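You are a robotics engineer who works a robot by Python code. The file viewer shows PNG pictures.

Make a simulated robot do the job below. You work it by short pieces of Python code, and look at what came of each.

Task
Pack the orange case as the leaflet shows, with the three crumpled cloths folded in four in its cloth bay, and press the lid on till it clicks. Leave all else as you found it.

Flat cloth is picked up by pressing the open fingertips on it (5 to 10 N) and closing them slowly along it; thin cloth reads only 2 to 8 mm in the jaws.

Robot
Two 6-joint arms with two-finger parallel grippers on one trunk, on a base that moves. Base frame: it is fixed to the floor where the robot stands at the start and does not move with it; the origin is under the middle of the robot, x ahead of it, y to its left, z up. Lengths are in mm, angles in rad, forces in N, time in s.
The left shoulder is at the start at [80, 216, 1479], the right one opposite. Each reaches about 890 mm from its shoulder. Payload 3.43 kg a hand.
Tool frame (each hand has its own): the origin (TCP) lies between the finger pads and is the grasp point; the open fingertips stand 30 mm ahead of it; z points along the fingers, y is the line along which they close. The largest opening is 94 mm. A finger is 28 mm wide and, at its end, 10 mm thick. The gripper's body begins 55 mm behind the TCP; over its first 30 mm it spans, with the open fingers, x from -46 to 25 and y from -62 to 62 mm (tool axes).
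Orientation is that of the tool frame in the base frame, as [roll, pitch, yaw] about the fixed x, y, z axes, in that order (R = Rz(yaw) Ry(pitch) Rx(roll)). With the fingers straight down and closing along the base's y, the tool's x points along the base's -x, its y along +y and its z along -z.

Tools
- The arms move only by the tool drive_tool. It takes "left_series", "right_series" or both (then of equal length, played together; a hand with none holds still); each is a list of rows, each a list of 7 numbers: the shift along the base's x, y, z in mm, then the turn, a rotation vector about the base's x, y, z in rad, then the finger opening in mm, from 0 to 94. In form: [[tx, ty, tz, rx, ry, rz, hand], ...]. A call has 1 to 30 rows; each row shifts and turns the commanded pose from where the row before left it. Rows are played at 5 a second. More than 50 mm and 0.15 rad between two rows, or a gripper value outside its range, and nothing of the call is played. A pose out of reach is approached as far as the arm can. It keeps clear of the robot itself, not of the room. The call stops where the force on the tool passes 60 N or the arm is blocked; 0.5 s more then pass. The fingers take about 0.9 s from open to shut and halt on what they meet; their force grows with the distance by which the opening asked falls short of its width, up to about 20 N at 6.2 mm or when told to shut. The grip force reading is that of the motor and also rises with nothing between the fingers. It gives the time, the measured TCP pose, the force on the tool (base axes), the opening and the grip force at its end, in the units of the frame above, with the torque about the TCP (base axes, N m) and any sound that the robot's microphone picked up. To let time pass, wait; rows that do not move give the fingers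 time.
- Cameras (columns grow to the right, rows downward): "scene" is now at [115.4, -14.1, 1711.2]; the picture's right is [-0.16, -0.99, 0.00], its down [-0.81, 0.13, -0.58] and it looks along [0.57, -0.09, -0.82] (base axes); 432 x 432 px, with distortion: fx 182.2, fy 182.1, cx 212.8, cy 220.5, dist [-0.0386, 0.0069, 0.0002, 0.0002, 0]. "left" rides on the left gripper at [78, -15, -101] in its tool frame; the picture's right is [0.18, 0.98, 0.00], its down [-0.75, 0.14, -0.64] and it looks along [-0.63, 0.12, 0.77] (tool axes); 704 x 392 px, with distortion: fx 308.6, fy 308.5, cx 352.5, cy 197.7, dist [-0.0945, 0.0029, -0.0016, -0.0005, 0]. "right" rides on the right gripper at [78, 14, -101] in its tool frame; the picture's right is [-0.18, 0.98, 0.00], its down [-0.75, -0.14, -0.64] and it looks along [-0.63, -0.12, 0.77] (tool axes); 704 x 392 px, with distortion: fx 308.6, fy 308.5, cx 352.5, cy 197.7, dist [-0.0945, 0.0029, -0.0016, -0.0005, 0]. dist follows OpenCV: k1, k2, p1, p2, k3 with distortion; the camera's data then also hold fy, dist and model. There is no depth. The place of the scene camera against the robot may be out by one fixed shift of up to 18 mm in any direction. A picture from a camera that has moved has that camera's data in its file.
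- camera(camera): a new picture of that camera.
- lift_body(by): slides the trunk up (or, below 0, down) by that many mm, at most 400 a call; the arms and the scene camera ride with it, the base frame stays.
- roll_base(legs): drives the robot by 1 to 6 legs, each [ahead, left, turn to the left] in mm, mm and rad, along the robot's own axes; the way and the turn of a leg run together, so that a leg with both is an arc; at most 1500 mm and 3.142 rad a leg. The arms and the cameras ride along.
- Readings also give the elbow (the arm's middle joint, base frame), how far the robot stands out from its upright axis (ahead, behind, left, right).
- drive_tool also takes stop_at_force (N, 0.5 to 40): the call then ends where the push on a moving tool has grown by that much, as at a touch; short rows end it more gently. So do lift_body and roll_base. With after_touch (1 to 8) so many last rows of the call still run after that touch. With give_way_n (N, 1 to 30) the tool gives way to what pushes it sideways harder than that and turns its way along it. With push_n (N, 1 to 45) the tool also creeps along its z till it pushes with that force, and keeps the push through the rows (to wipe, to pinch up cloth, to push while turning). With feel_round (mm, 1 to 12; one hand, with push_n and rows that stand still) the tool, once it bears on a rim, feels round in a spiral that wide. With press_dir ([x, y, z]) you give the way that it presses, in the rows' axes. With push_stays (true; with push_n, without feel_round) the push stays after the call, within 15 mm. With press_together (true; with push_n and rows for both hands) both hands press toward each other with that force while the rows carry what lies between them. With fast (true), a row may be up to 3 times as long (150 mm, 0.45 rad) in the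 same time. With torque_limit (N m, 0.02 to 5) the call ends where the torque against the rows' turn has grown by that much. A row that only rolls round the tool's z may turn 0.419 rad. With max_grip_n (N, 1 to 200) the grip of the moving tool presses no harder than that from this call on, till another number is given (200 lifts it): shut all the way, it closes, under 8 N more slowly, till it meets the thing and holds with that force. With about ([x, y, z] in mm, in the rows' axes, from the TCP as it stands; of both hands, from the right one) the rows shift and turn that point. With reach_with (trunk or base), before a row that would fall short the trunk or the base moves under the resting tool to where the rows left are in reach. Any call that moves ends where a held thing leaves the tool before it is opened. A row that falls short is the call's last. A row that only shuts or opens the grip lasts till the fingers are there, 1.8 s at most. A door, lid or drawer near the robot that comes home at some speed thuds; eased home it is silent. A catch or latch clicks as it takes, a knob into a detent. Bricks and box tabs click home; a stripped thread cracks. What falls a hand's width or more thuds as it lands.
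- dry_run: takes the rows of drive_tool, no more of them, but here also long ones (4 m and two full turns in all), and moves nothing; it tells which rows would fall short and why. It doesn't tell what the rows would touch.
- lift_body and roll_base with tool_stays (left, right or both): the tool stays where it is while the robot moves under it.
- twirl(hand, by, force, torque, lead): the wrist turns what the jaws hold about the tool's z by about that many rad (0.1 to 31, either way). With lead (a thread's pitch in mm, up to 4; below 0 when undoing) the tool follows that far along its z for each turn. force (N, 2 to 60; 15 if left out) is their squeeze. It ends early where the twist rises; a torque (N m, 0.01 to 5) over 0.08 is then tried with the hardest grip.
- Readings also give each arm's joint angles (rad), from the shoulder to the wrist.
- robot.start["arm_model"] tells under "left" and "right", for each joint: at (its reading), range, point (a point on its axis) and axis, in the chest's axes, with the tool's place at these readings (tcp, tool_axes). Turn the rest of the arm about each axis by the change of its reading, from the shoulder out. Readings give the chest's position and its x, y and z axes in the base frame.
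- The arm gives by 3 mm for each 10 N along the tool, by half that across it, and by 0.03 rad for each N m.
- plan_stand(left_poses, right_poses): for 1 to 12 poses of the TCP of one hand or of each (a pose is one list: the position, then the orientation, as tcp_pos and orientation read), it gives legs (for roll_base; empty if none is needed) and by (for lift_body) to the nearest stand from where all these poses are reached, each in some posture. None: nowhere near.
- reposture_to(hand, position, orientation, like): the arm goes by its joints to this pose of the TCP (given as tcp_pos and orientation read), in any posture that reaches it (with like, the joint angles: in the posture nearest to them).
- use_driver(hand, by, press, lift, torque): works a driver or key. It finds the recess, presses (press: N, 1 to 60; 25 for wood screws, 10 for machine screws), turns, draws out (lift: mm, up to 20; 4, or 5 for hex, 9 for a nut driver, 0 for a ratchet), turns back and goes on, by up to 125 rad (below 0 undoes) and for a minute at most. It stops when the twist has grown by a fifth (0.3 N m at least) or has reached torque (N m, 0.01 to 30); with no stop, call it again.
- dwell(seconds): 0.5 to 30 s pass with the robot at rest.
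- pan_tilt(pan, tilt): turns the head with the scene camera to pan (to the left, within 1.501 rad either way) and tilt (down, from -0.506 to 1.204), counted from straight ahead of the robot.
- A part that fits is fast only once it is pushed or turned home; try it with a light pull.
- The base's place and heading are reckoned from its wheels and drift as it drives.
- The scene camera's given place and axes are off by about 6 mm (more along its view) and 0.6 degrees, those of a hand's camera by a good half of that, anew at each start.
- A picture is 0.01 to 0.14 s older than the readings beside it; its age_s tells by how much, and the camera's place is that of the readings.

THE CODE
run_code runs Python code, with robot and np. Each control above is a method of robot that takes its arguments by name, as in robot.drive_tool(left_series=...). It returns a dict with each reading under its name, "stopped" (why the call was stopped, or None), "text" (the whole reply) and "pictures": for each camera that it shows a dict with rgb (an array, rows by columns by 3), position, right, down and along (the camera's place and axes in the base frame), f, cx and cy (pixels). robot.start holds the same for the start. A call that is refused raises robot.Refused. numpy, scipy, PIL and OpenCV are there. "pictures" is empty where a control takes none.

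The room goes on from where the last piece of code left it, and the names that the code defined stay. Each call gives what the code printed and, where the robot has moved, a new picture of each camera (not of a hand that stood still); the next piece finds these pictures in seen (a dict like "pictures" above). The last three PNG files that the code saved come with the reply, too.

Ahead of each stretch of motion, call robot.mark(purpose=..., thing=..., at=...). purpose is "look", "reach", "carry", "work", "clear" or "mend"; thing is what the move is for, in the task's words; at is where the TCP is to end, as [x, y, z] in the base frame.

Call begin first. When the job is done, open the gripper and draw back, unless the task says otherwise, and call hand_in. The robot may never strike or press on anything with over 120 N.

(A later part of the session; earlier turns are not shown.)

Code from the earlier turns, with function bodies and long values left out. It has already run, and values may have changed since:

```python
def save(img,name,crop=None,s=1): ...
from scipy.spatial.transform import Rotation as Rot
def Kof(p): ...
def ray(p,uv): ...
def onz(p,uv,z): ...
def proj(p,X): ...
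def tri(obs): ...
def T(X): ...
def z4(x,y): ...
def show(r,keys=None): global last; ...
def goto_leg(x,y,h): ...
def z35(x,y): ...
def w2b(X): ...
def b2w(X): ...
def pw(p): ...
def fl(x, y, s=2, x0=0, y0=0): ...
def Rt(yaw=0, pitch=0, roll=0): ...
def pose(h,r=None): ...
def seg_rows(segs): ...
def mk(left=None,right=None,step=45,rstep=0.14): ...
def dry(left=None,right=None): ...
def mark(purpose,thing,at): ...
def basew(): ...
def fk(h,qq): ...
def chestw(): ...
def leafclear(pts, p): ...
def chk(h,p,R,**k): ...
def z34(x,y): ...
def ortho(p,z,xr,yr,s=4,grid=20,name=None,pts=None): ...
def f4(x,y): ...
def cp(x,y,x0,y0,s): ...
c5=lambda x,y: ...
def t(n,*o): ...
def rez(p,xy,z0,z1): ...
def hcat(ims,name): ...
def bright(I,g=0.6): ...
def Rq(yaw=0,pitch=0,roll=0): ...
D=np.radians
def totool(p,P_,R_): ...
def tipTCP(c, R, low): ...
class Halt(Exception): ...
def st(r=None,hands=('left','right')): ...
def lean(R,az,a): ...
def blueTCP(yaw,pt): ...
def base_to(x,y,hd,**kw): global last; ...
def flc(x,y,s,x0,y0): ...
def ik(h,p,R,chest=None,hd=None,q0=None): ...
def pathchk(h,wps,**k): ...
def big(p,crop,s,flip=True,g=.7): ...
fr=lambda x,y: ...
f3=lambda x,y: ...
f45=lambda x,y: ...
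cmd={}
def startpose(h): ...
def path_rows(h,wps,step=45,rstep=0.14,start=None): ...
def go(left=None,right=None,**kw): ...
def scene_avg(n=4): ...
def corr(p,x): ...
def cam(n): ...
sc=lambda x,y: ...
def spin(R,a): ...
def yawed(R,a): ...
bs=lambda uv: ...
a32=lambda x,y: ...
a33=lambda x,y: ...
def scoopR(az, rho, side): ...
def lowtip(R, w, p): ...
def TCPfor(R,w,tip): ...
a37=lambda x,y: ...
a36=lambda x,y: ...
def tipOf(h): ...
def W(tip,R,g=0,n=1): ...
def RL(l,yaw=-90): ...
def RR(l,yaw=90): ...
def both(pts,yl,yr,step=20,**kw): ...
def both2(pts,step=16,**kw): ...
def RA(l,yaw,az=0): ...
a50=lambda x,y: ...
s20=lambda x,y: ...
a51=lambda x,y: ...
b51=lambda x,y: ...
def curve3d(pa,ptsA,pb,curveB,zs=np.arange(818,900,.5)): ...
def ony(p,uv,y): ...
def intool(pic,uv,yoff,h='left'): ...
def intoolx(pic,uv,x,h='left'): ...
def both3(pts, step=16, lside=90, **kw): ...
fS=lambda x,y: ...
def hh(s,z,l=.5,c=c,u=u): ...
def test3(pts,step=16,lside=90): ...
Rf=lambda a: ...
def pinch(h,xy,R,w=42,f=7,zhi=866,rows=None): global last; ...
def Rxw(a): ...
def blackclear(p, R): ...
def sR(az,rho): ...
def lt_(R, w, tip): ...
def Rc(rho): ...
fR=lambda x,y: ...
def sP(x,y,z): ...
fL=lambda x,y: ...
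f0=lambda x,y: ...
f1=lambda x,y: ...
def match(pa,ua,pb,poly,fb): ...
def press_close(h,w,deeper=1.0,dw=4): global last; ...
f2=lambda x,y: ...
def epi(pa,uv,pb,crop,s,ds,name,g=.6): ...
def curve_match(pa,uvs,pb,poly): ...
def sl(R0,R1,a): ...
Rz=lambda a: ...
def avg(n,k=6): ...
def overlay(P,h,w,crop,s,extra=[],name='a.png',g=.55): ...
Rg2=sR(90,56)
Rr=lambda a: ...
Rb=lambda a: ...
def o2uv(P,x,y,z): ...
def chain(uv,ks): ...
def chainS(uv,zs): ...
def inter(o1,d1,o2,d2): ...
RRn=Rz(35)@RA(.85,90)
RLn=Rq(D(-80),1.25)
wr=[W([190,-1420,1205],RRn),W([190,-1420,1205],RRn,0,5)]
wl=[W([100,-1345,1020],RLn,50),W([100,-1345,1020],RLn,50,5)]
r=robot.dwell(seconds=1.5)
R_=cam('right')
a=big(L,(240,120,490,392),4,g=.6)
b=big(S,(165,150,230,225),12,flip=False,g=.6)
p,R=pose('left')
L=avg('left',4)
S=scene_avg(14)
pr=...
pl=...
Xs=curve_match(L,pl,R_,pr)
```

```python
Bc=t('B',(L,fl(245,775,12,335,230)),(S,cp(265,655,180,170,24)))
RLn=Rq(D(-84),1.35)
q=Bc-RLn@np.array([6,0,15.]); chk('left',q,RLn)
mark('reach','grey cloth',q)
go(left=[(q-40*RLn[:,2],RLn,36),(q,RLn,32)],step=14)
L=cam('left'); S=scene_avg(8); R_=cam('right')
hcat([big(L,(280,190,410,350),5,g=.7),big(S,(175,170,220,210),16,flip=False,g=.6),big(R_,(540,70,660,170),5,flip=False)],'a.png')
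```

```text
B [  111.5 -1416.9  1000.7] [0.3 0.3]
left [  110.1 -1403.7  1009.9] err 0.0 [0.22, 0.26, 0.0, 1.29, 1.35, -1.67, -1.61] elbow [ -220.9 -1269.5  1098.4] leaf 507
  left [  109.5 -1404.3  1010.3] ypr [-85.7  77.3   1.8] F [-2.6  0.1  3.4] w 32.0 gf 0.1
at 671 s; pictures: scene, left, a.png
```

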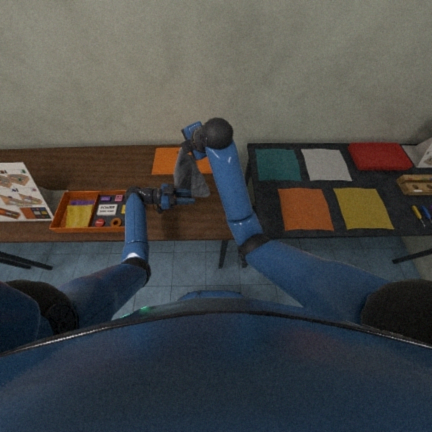

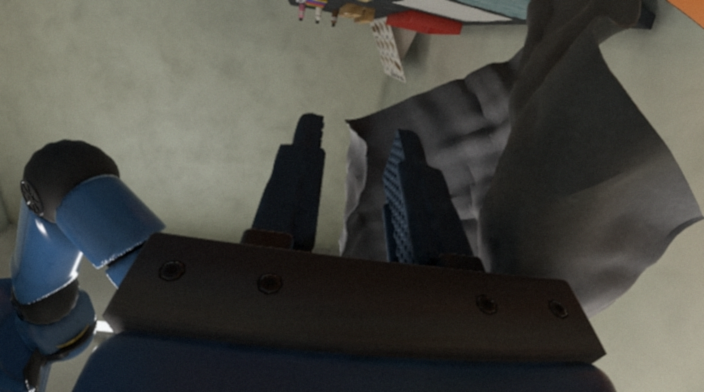

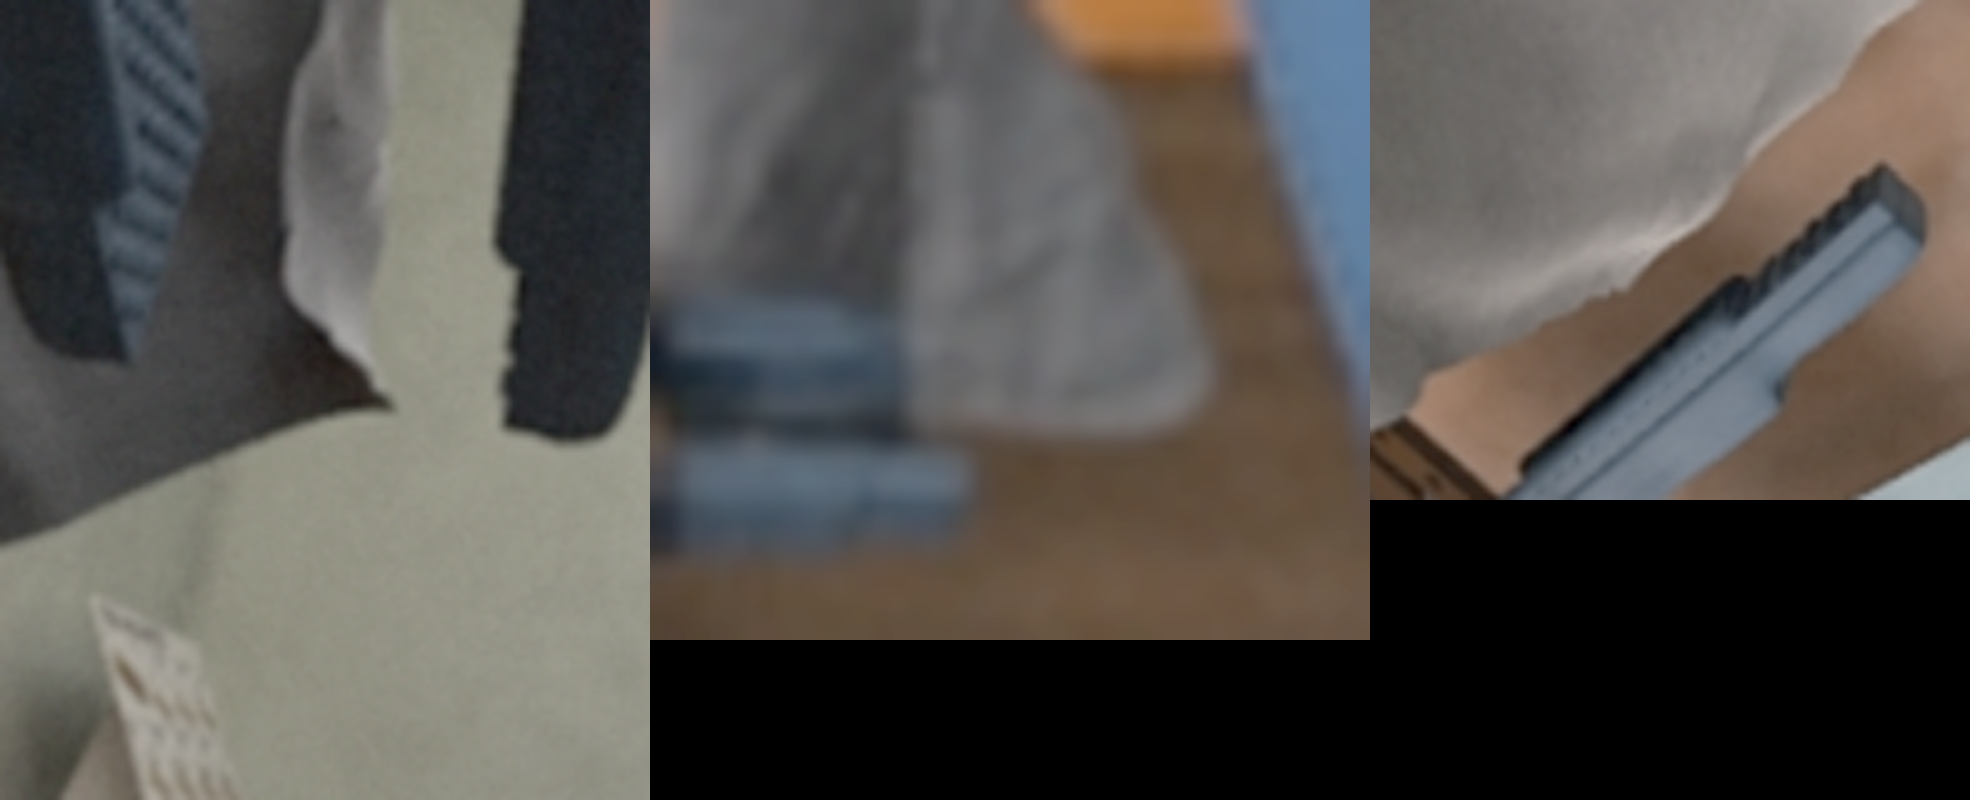

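```python
p,R=startpose('left')
go(left=[(p,R,14),(p,R,0,2)])
def tiltR(R,deg): return R@Rot.from_euler('y',D(deg)).as_matrix()
print(tiltR(RA(.58,90),18)[:,2])
RL0=startpose('left')[1]; RR0=startpose('right')[1]
RL1=RA(.58,-90); RR1=tiltR(RA(.6,90),16)
Lp=[(100,-1410,1070),(55,-1408,1105),(20,-1410,1118)]
Rp=[(150,-1545,1195),(75,-1607,1150),(20,-1632,1118)]
al=[.4,.78,1]; ar=[.4,.78,1]
wl=[W(p,sl(RL0,RL1,a)) for p,a in zip(Lp,al)]; wr=[W(p,sl(RR0,RR1,a)) for p,a in zip(Rp,ar)]
pathchk('left',wl); pathchk('right',wr)
rl,rr=mk(wl,wr,22,.14); print(len(rl),robot.dry_run(left_series=rl[:30],right_series=rr[:30])['text'][:400])
```

```text
left [  109.2 -1404.3  1009.5] ypr [-85.6  77.3   1.6] F [-1.3 -0.   3.8] w 1.8 gf 20.5
[ 0.5 -0.3 -0.8]
left [   91.5 -1388.7  1089.4] maxerr 0.0 leaf 519 elbowz 1087 [0.15, 0.16, 0.0, 1.96, 0.86, -1.75, -1.33]
left [   41.2 -1399.6  1130.2] maxerr 0.0 leaf 623 elbowz 1081 [-0.14, 0.09, 0.0, 2.37, 0.22, -1.91, -1.27]
left [    3.6 -1410.   1143.1] maxerr 0.0 leaf 723 elbowz 1078 [-0.43, 0.04, 0.0, 2.48, -0.26, -1.97, -1.3]
right [  130.2 -1549.4  1217.1] maxerr 0.0 leaf 774 elbowz 1121 [-0.42, 0.41, 0.0, 2.17, -0.13, -1.84, -1.57]
right [   56.7 -1603.2  1173.5] maxerr 0.0 leaf 873 elbowz 1093 [-0.5, 0.22, 0.0, 2.33, -0.44, -1.96, -1.44]
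right [    3.7 -1623.7  1141.8] maxerr 3.6 leaf 928 elbowz 1080 [-0.59, 0.07, 0.0, 2.38, -0.62, -1.99, -1.3]
14 every row is in reach
at 672 s; pictures: scene, left
```

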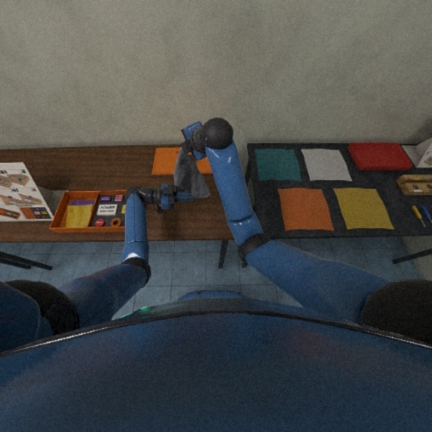

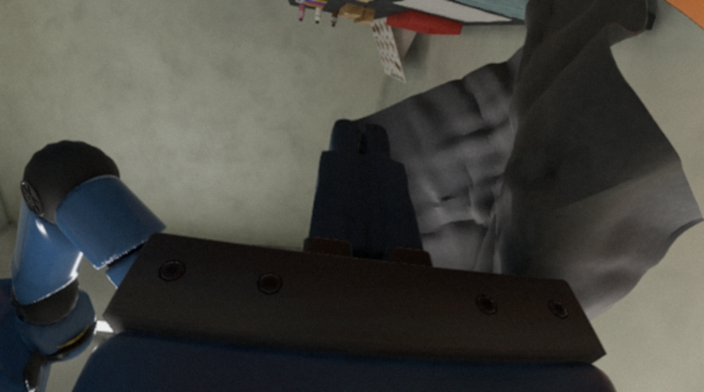

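```python
RR1=tiltR(RA(.63,90),15); RL1=RA(.6,-90)
Lp=[(100,-1412,1070),(55,-1412,1105),(22,-1416,1116)]
Rp=[(150,-1545,1195),(75,-1607,1150),(22,-1632,1114)]
wl=[W(p,sl(RL0,RL1,a)) for p,a in zip(Lp,al)]; wr=[W(p,sl(RR0,RR1,a)) for p,a in zip(Rp,ar)]
mark('work','grey cloth',wr[-1][0])
go(left=wl,right=wr,step=24,rstep=.13)
L=cam('left'); R_=cam('right'); S=scene_avg(6)
hcat([big(L,(0,0,480,300),2,flip=False),big(R_,(224,0,704,300),2,flip=False)],'a.png'); big(S,(150,130,290,260),7,flip=False,g=.6).save('c.png')
```

```text
left [    5.2 -1416.5  1141.4] ypr [-89.8   0.2  34.5] F [-0.5  1.5 -1.1] w 1.8 gf 19.8
  right [    4.4 -1623.6  1137.3] ypr [ 81.3 -12.  -37.2] F [-0.6  0.1  1.1] w 1.8 gf 20.8
at 678 s; pictures: scene, right, left, a.png, c.png
```

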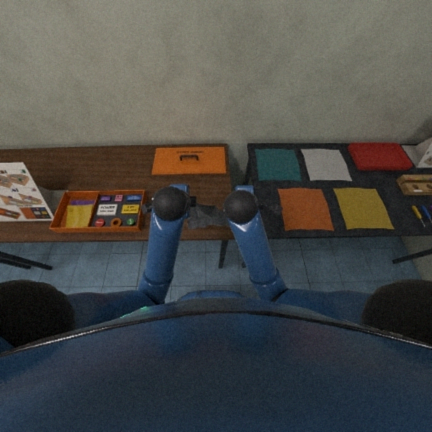

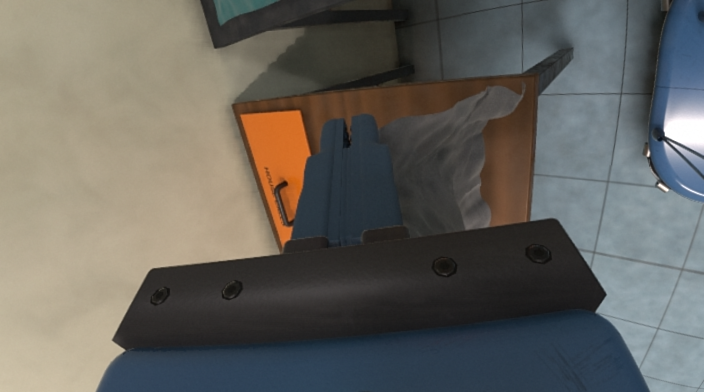

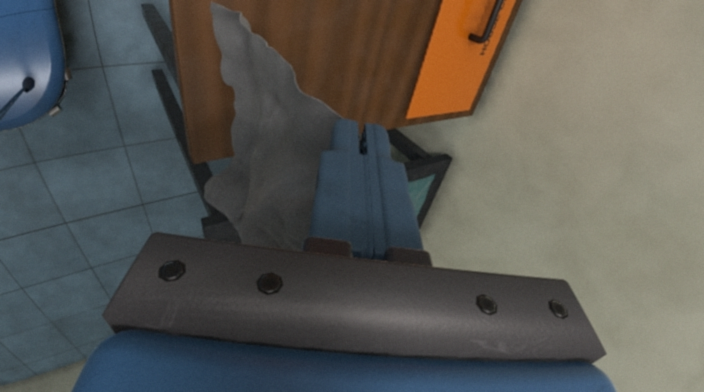

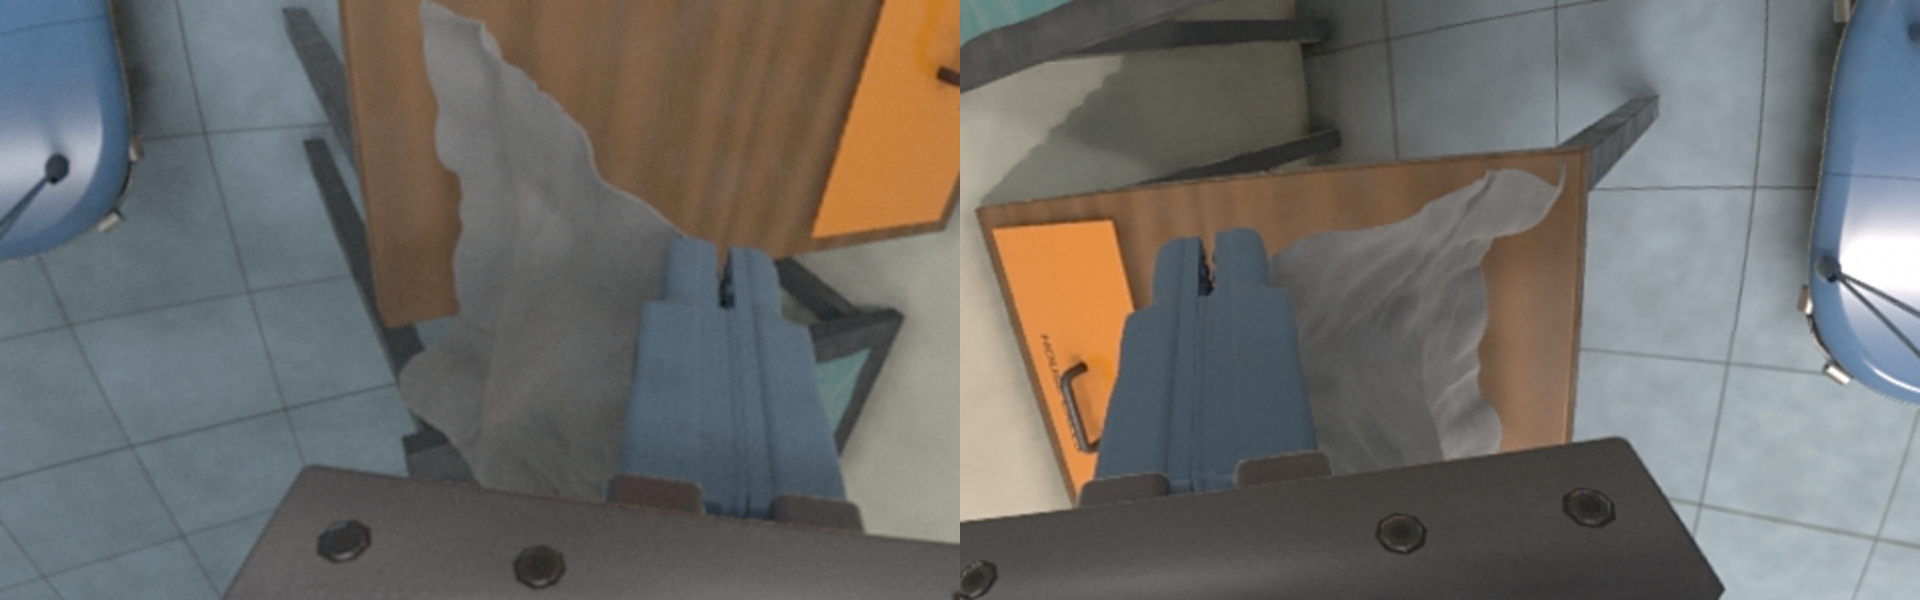

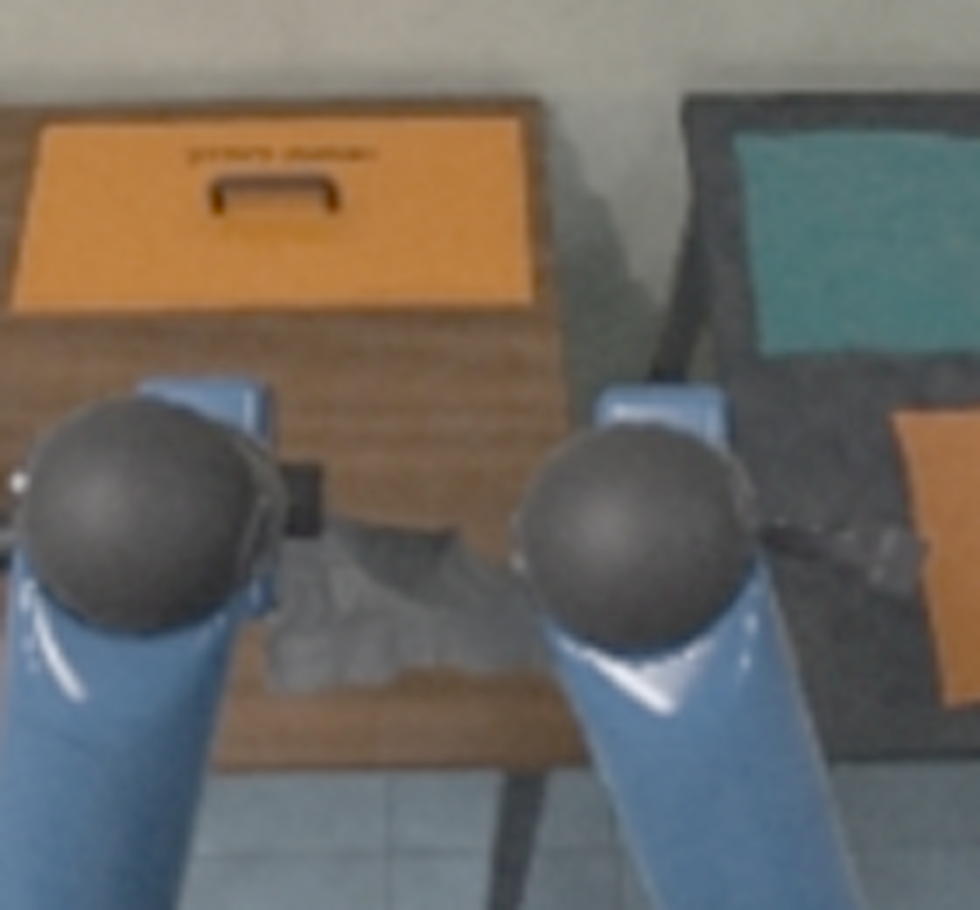

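```python
t('BR',(R_,(525.5,81)),(L,(200,190)))
t('BR',(R_,(525.5,81)),(L,(203,178)))
t('BL',(L,(211,1)),(S,cp(278,690,150,130,7)))
for z in (860,870,880): print(onz(R_,(525.5,81),z),onz(L,(211,1),z))
print(onz(R_,(224+(1588-960)/2,148/2),820.5),onz(R_,(224+(1300-960)/2,170/2),820.5), tipOf('left'),tipOf('right'))
```

```text
BR [   -8.2 -1624.    870.7] [2.5 2.5]
BR [   -1.3 -1621.2   849.6] [0.2 0.2]
BL [   23.1 -1398.9   868.5] [1.4 1.4]
[   -3.5 -1622.6   860. ] [   24.  -1399.5   860. ]
[   -5.5 -1624.    870. ] [   21.5 -1397.8   870. ]
[   -7.5 -1625.4   880. ] [   19.1 -1396.1   880. ]
[   -9.  -1624.2   820.5] [  182.6 -1624.3   820.5] [   22.2 -1416.5  1116.7] [   21.6 -1631.3  1113.9]
at 678 s; pictures: none, as the robot has not moved
```

```python
yl,yr=-1416,-1642
def two(pts,tl=15):
    wl=[W([x,yl,z],RA(l,-90)) for x,z,l in pts]; wr=[W([x,yr,z-2],tiltR(RA(l+.03,90),tl)) for x,z,l in pts]; return wl,wr
wl,wr=two([(24,1098,.58),(34,1078,.55),(58,1060,.52),(100,1030,.5),(153,983,.47),(200,930,.45)])
pathchk('right',wr[-1:])
mark('work','grey cloth',wr[-1][0])
go(left=wl,right=wr,step=15)
L=avg('left',4); R_=avg('right',4); S=scene_avg(8)
ortho(L,826,(20,250),(-1680,-1360),s=3,grid=20,name='a.png')
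ortho(R_,822.5,(20,250),(-1680,-1360),s=3,grid=20,name='b.png')
ortho(S,823.5,(20,250),(-1680,-1360),s=3,grid=20,name='c.png')
```

```text
right [  186.6 -1634.2   953.7] maxerr 0.0 leaf 881 elbowz 1079 [-0.33, 0.34, 0.0, 1.42, -0.4, -1.39, -1.19]
  left [  186.4 -1415.9   957.5] ypr [-89.9   0.1  26.1] F [-0.6 -0.3  0.9] w 1.8 gf 19.9
  right [  187.2 -1634.4   954.1] ypr [ 82.7 -13.1 -28.3] F [-0.3  1.9  1.3] w 1.8 gf 19.9
at 683 s; pictures: scene, right, left, a.png, b.png, c.png
```

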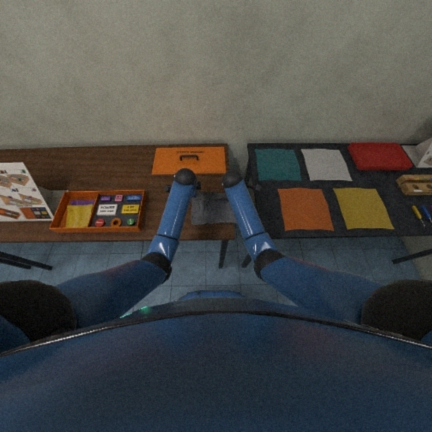

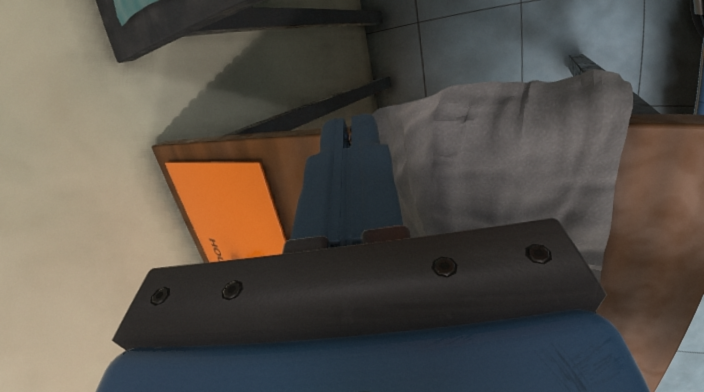

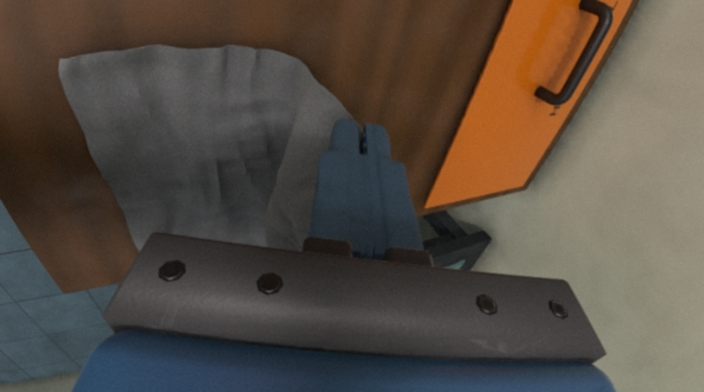

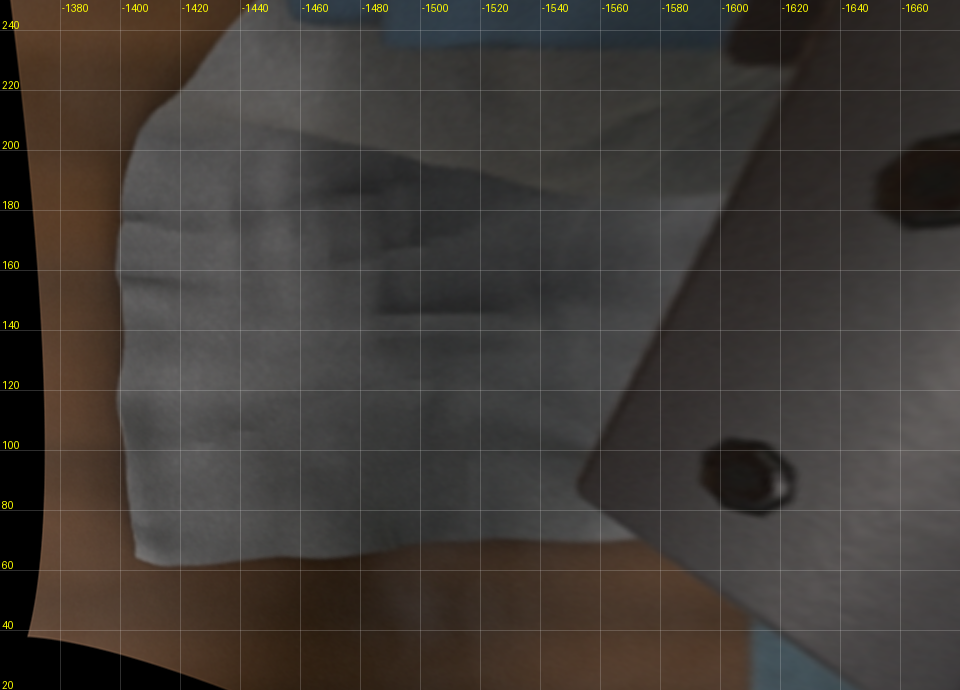

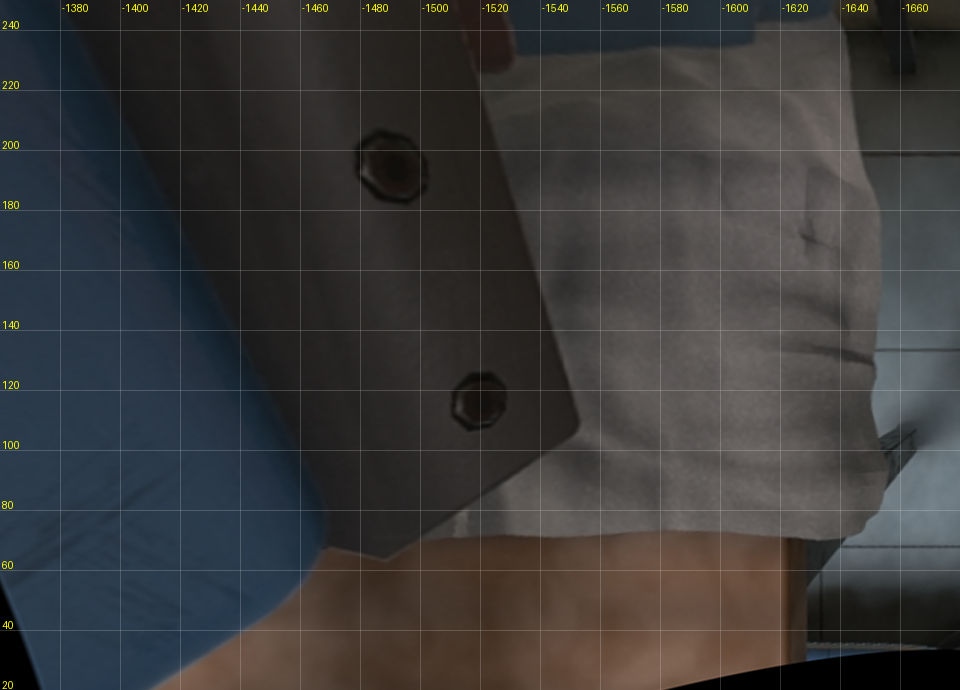

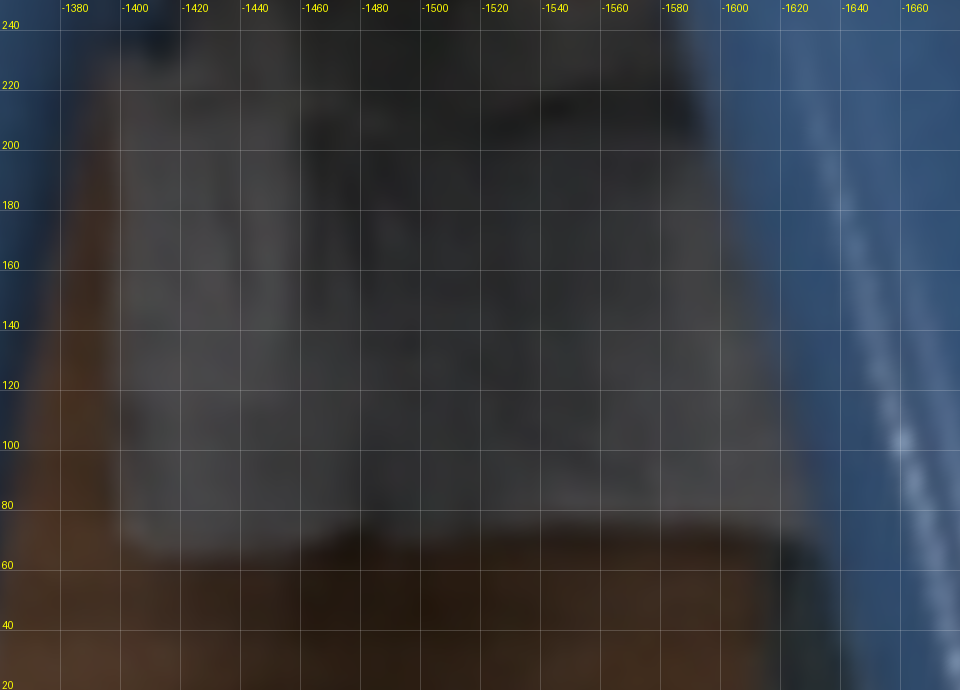

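```python
yl,yr=-1414,-1643; hl,hr=65,72
def two2(pts,tl=15):
    wl=[W([hl+x,yl,z],RA(l,-90)) for x,z,l in pts]; wr=[W([hr+x,yr,z],tiltR(RA(l,90),tl)) for x,z,l in pts]; return wl,wr
wl,wr=two2([(112,920,.53),(85,908,.62),(48,882,.72),(22,854,.78),(13,841,.78)])
mark('work','grey cloth',wr[-1][0])
go(left=wl,right=wr,step=13)
L=avg('left',3); R_=avg('right',3); S=scene_avg(6)
hcat([big(L,(150,0,630,300),2,flip=False),big(R_,(74,0,554,300),2,flip=False)],'a.png'); ortho(S,828,(20,250),(-1680,-1360),s=3,grid=20,name='c.png')
```

```text
left [   57.3 -1413.5   861.3] ypr [-90.2  -0.   44.3] F [-0.4  1.4  0.7] w 1.8 gf 20.2
  right [   64.7 -1635.    862. ] ypr [ 79.6 -10.9 -45.4] F [ 1.8 -1.1  0.5] w 1.8 gf 20.5
at 687 s; pictures: scene, right, left, a.png, c.png
```

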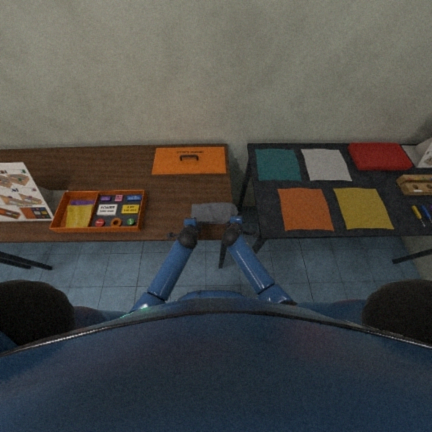

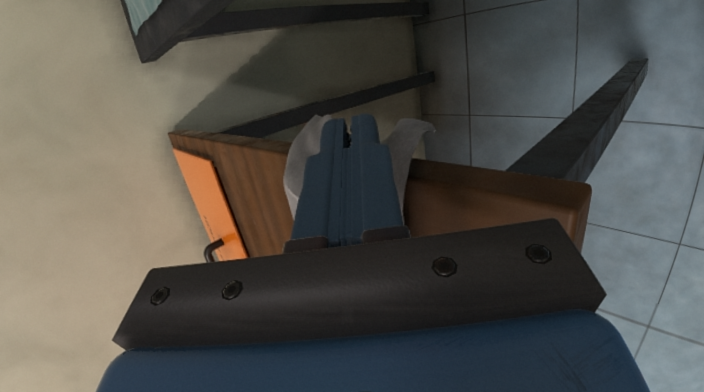

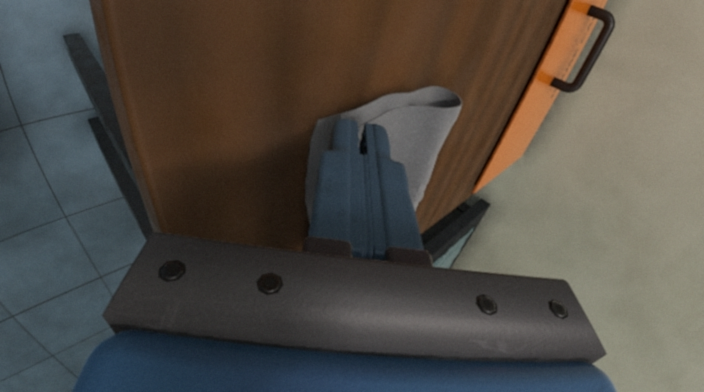

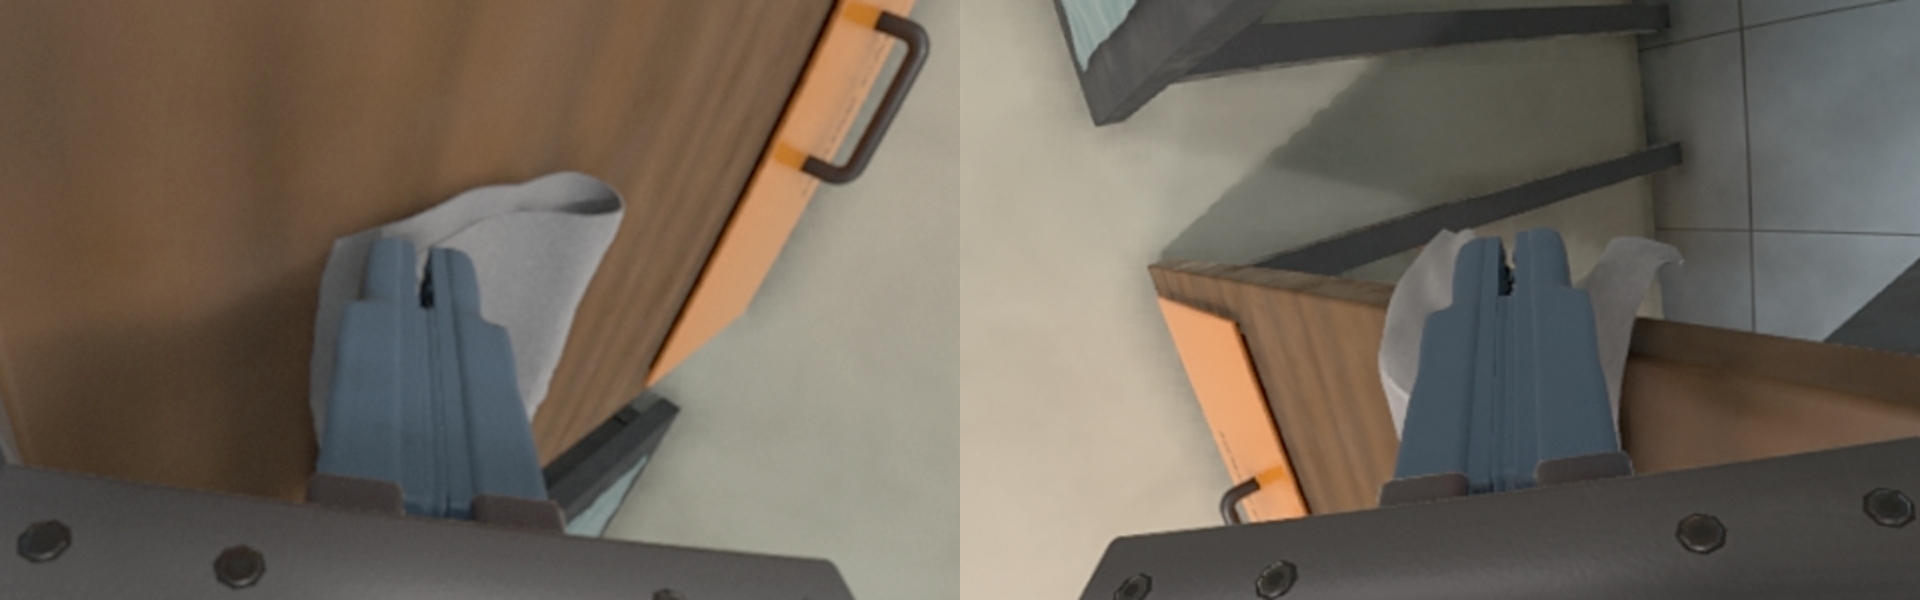

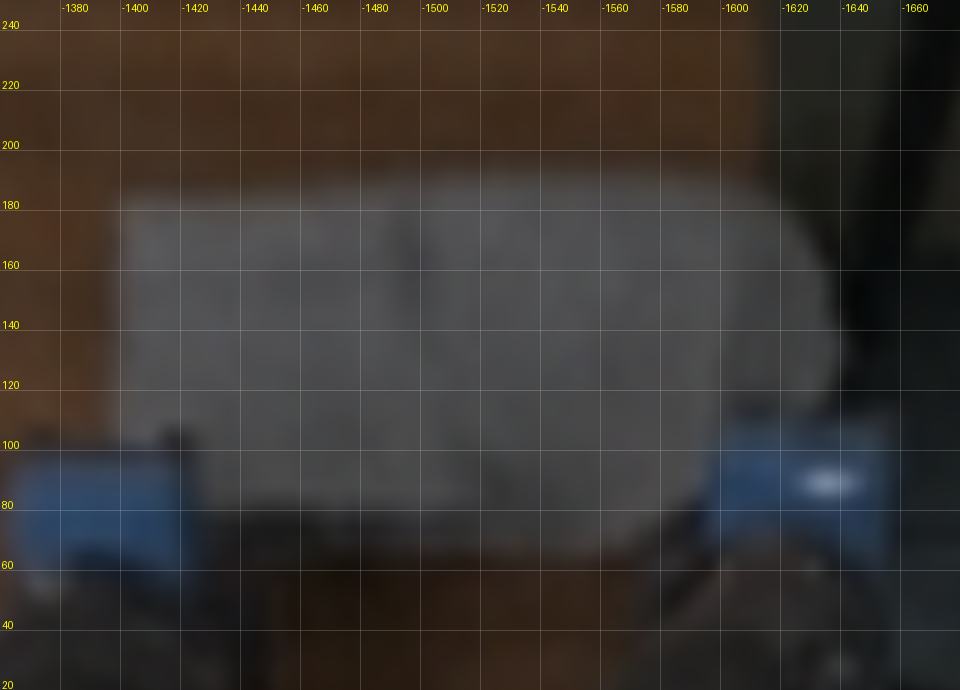

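```python
mark('clear','grey cloth',[40,-1680,930])
xl,xr=hl+13,hr+13
wl=[W([xl,yl,841],RA(.72,-90),12,1),W([xl-1,yl,843],RA(.55,-90),14),W([xl-9,yl+4,863],RA(.45,-90),16),W([xl-20,yl+60,925],RA(.45,-90),20),W([xl-20,yl+160,990],RA(.45,-90),20)]
wr=[W([xr,yr,841],tiltR(RA(.72,90),15),12,1),W([xr-1,yr,843],tiltR(RA(.55,90),15),14),W([xr-9,yr-8,863],tiltR(RA(.45,90),12),16),W([xr-15,yr-25,900],sl(RA(.45,90),Rr(30),.2),24),W([xr-15,yr-30,915],sl(RA(.45,90),Rr(30),.6),40)]
go(left=wl,right=wr,step=18)
L=avg('left',3); R_=avg('right',3); S=scene_avg(8)
big(R_,(0,0,704,392),2,g=.6).save('a.png')
ortho(R_,825.5,(20,250),(-1680,-1360),s=3,grid=20,name='b.png')
ortho(S,827,(20,250),(-1680,-1360),s=3,grid=20,name='c.png')
```

```text
left [   45.  -1254.1  1017.3] ypr [-90.3  -0.1  26. ] F [-1.   0.8 -0.1] w 19.8 gf 0.1
  right [   68.1 -1680.1   943.5] ypr [35.4 10.9  8.4] F [-2.4  0.2 -0.2] w 39.8 gf 0.1
at 691 s; pictures: scene, right, left, a.png, b.png, c.png
```

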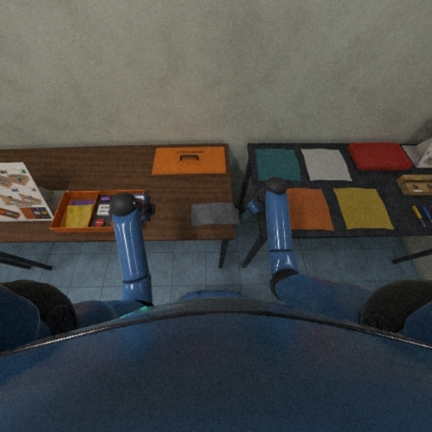

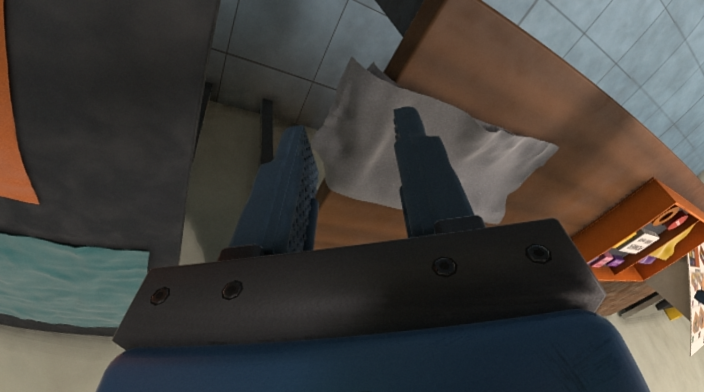

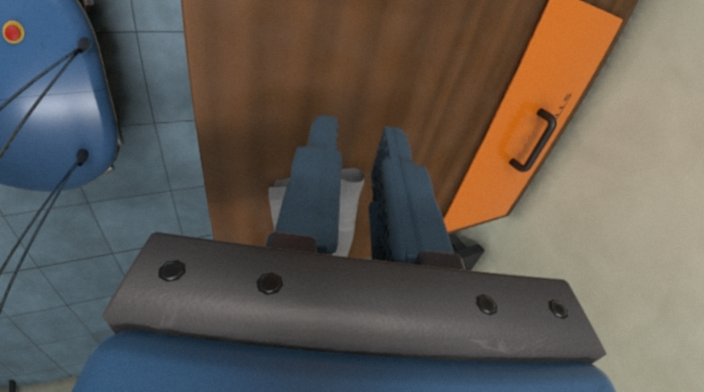

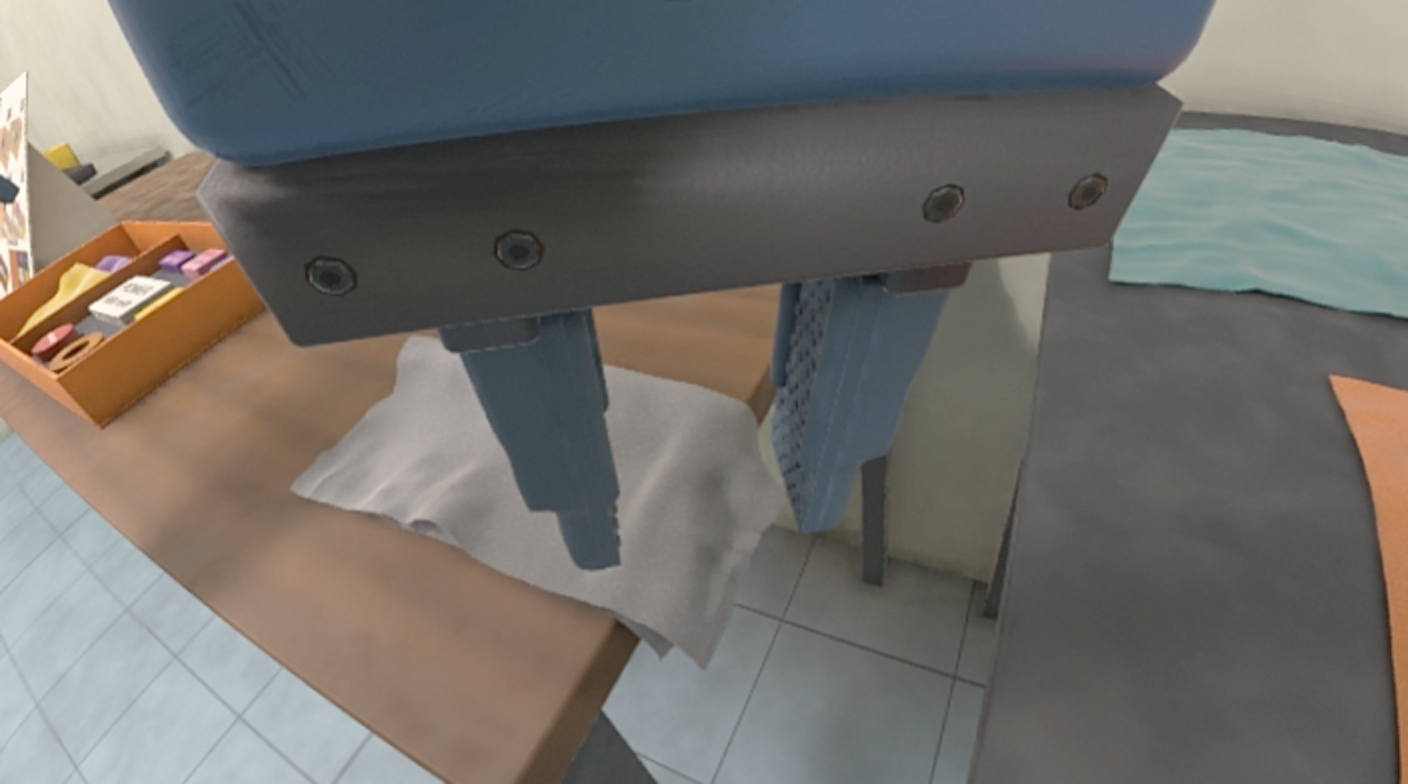

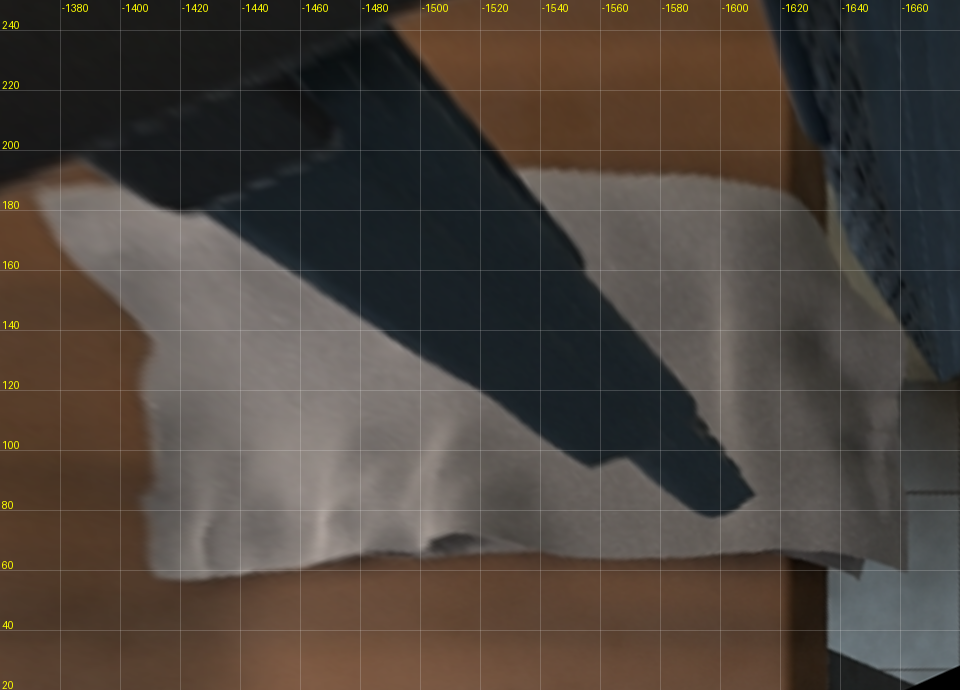

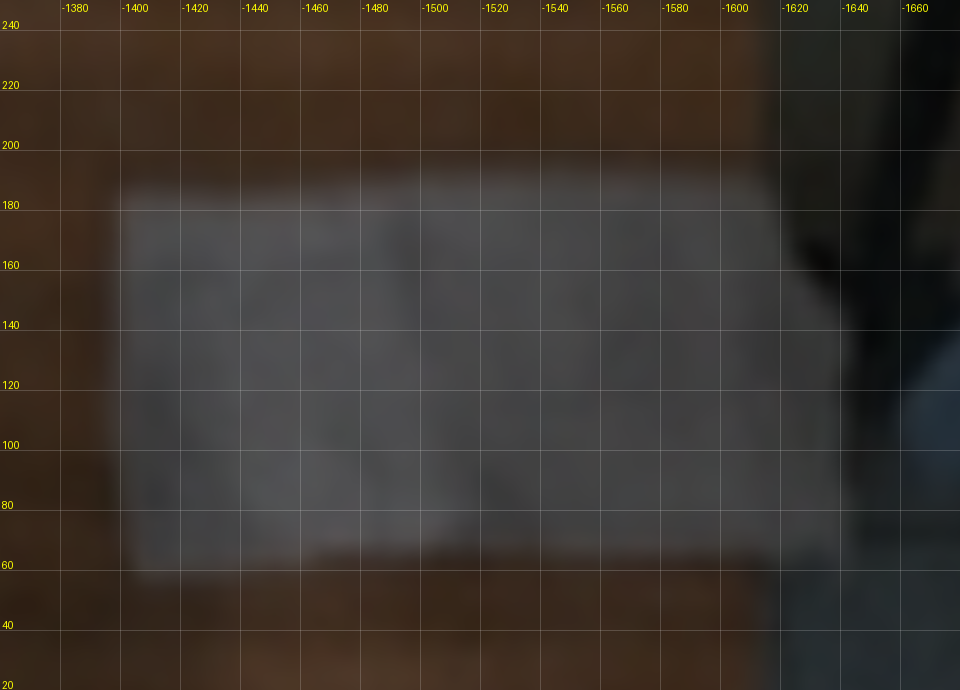

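```python
xs=122; E=-1619
mark('reach','grey cloth',TCPfor(Rg2,84,[xs,E-3,795]))
Ra=R_
r=robot.roll_base(legs=[[60,0,0]]); last=r; cmd.clear(); print(basew(),r['stopped'])
wr=[(TCPfor(Rr(44),76,[xs,E-62,860]),Rr(44),76),(TCPfor(Rr(48),84,[xs,E-50,818]),Rr(48),84)]
for w in wr: print(blackclear(w[0]+np.array([0,-5,0]),w[1]))
go(right=wr,step=24)
R_=avg('right',5); S=scene_avg(8)
big(R_,(150,100,600,392),3,g=.55).save('a.png')
ortho(R_,820.5,(20,250),(-1700,-1560),s=4,grid=10,name='b.png')
```

```text
[ -371.2 -1511.1    -0. ] None
(79, None)
(35, None)
  right [  120.6 -1663.5   869.5] ypr [-0.1 -0.  47.8] F [-2.1  1.5  0.3] w 83.8 gf 0.1
at 695 s; pictures: scene, right, left, a.png, b.png
```

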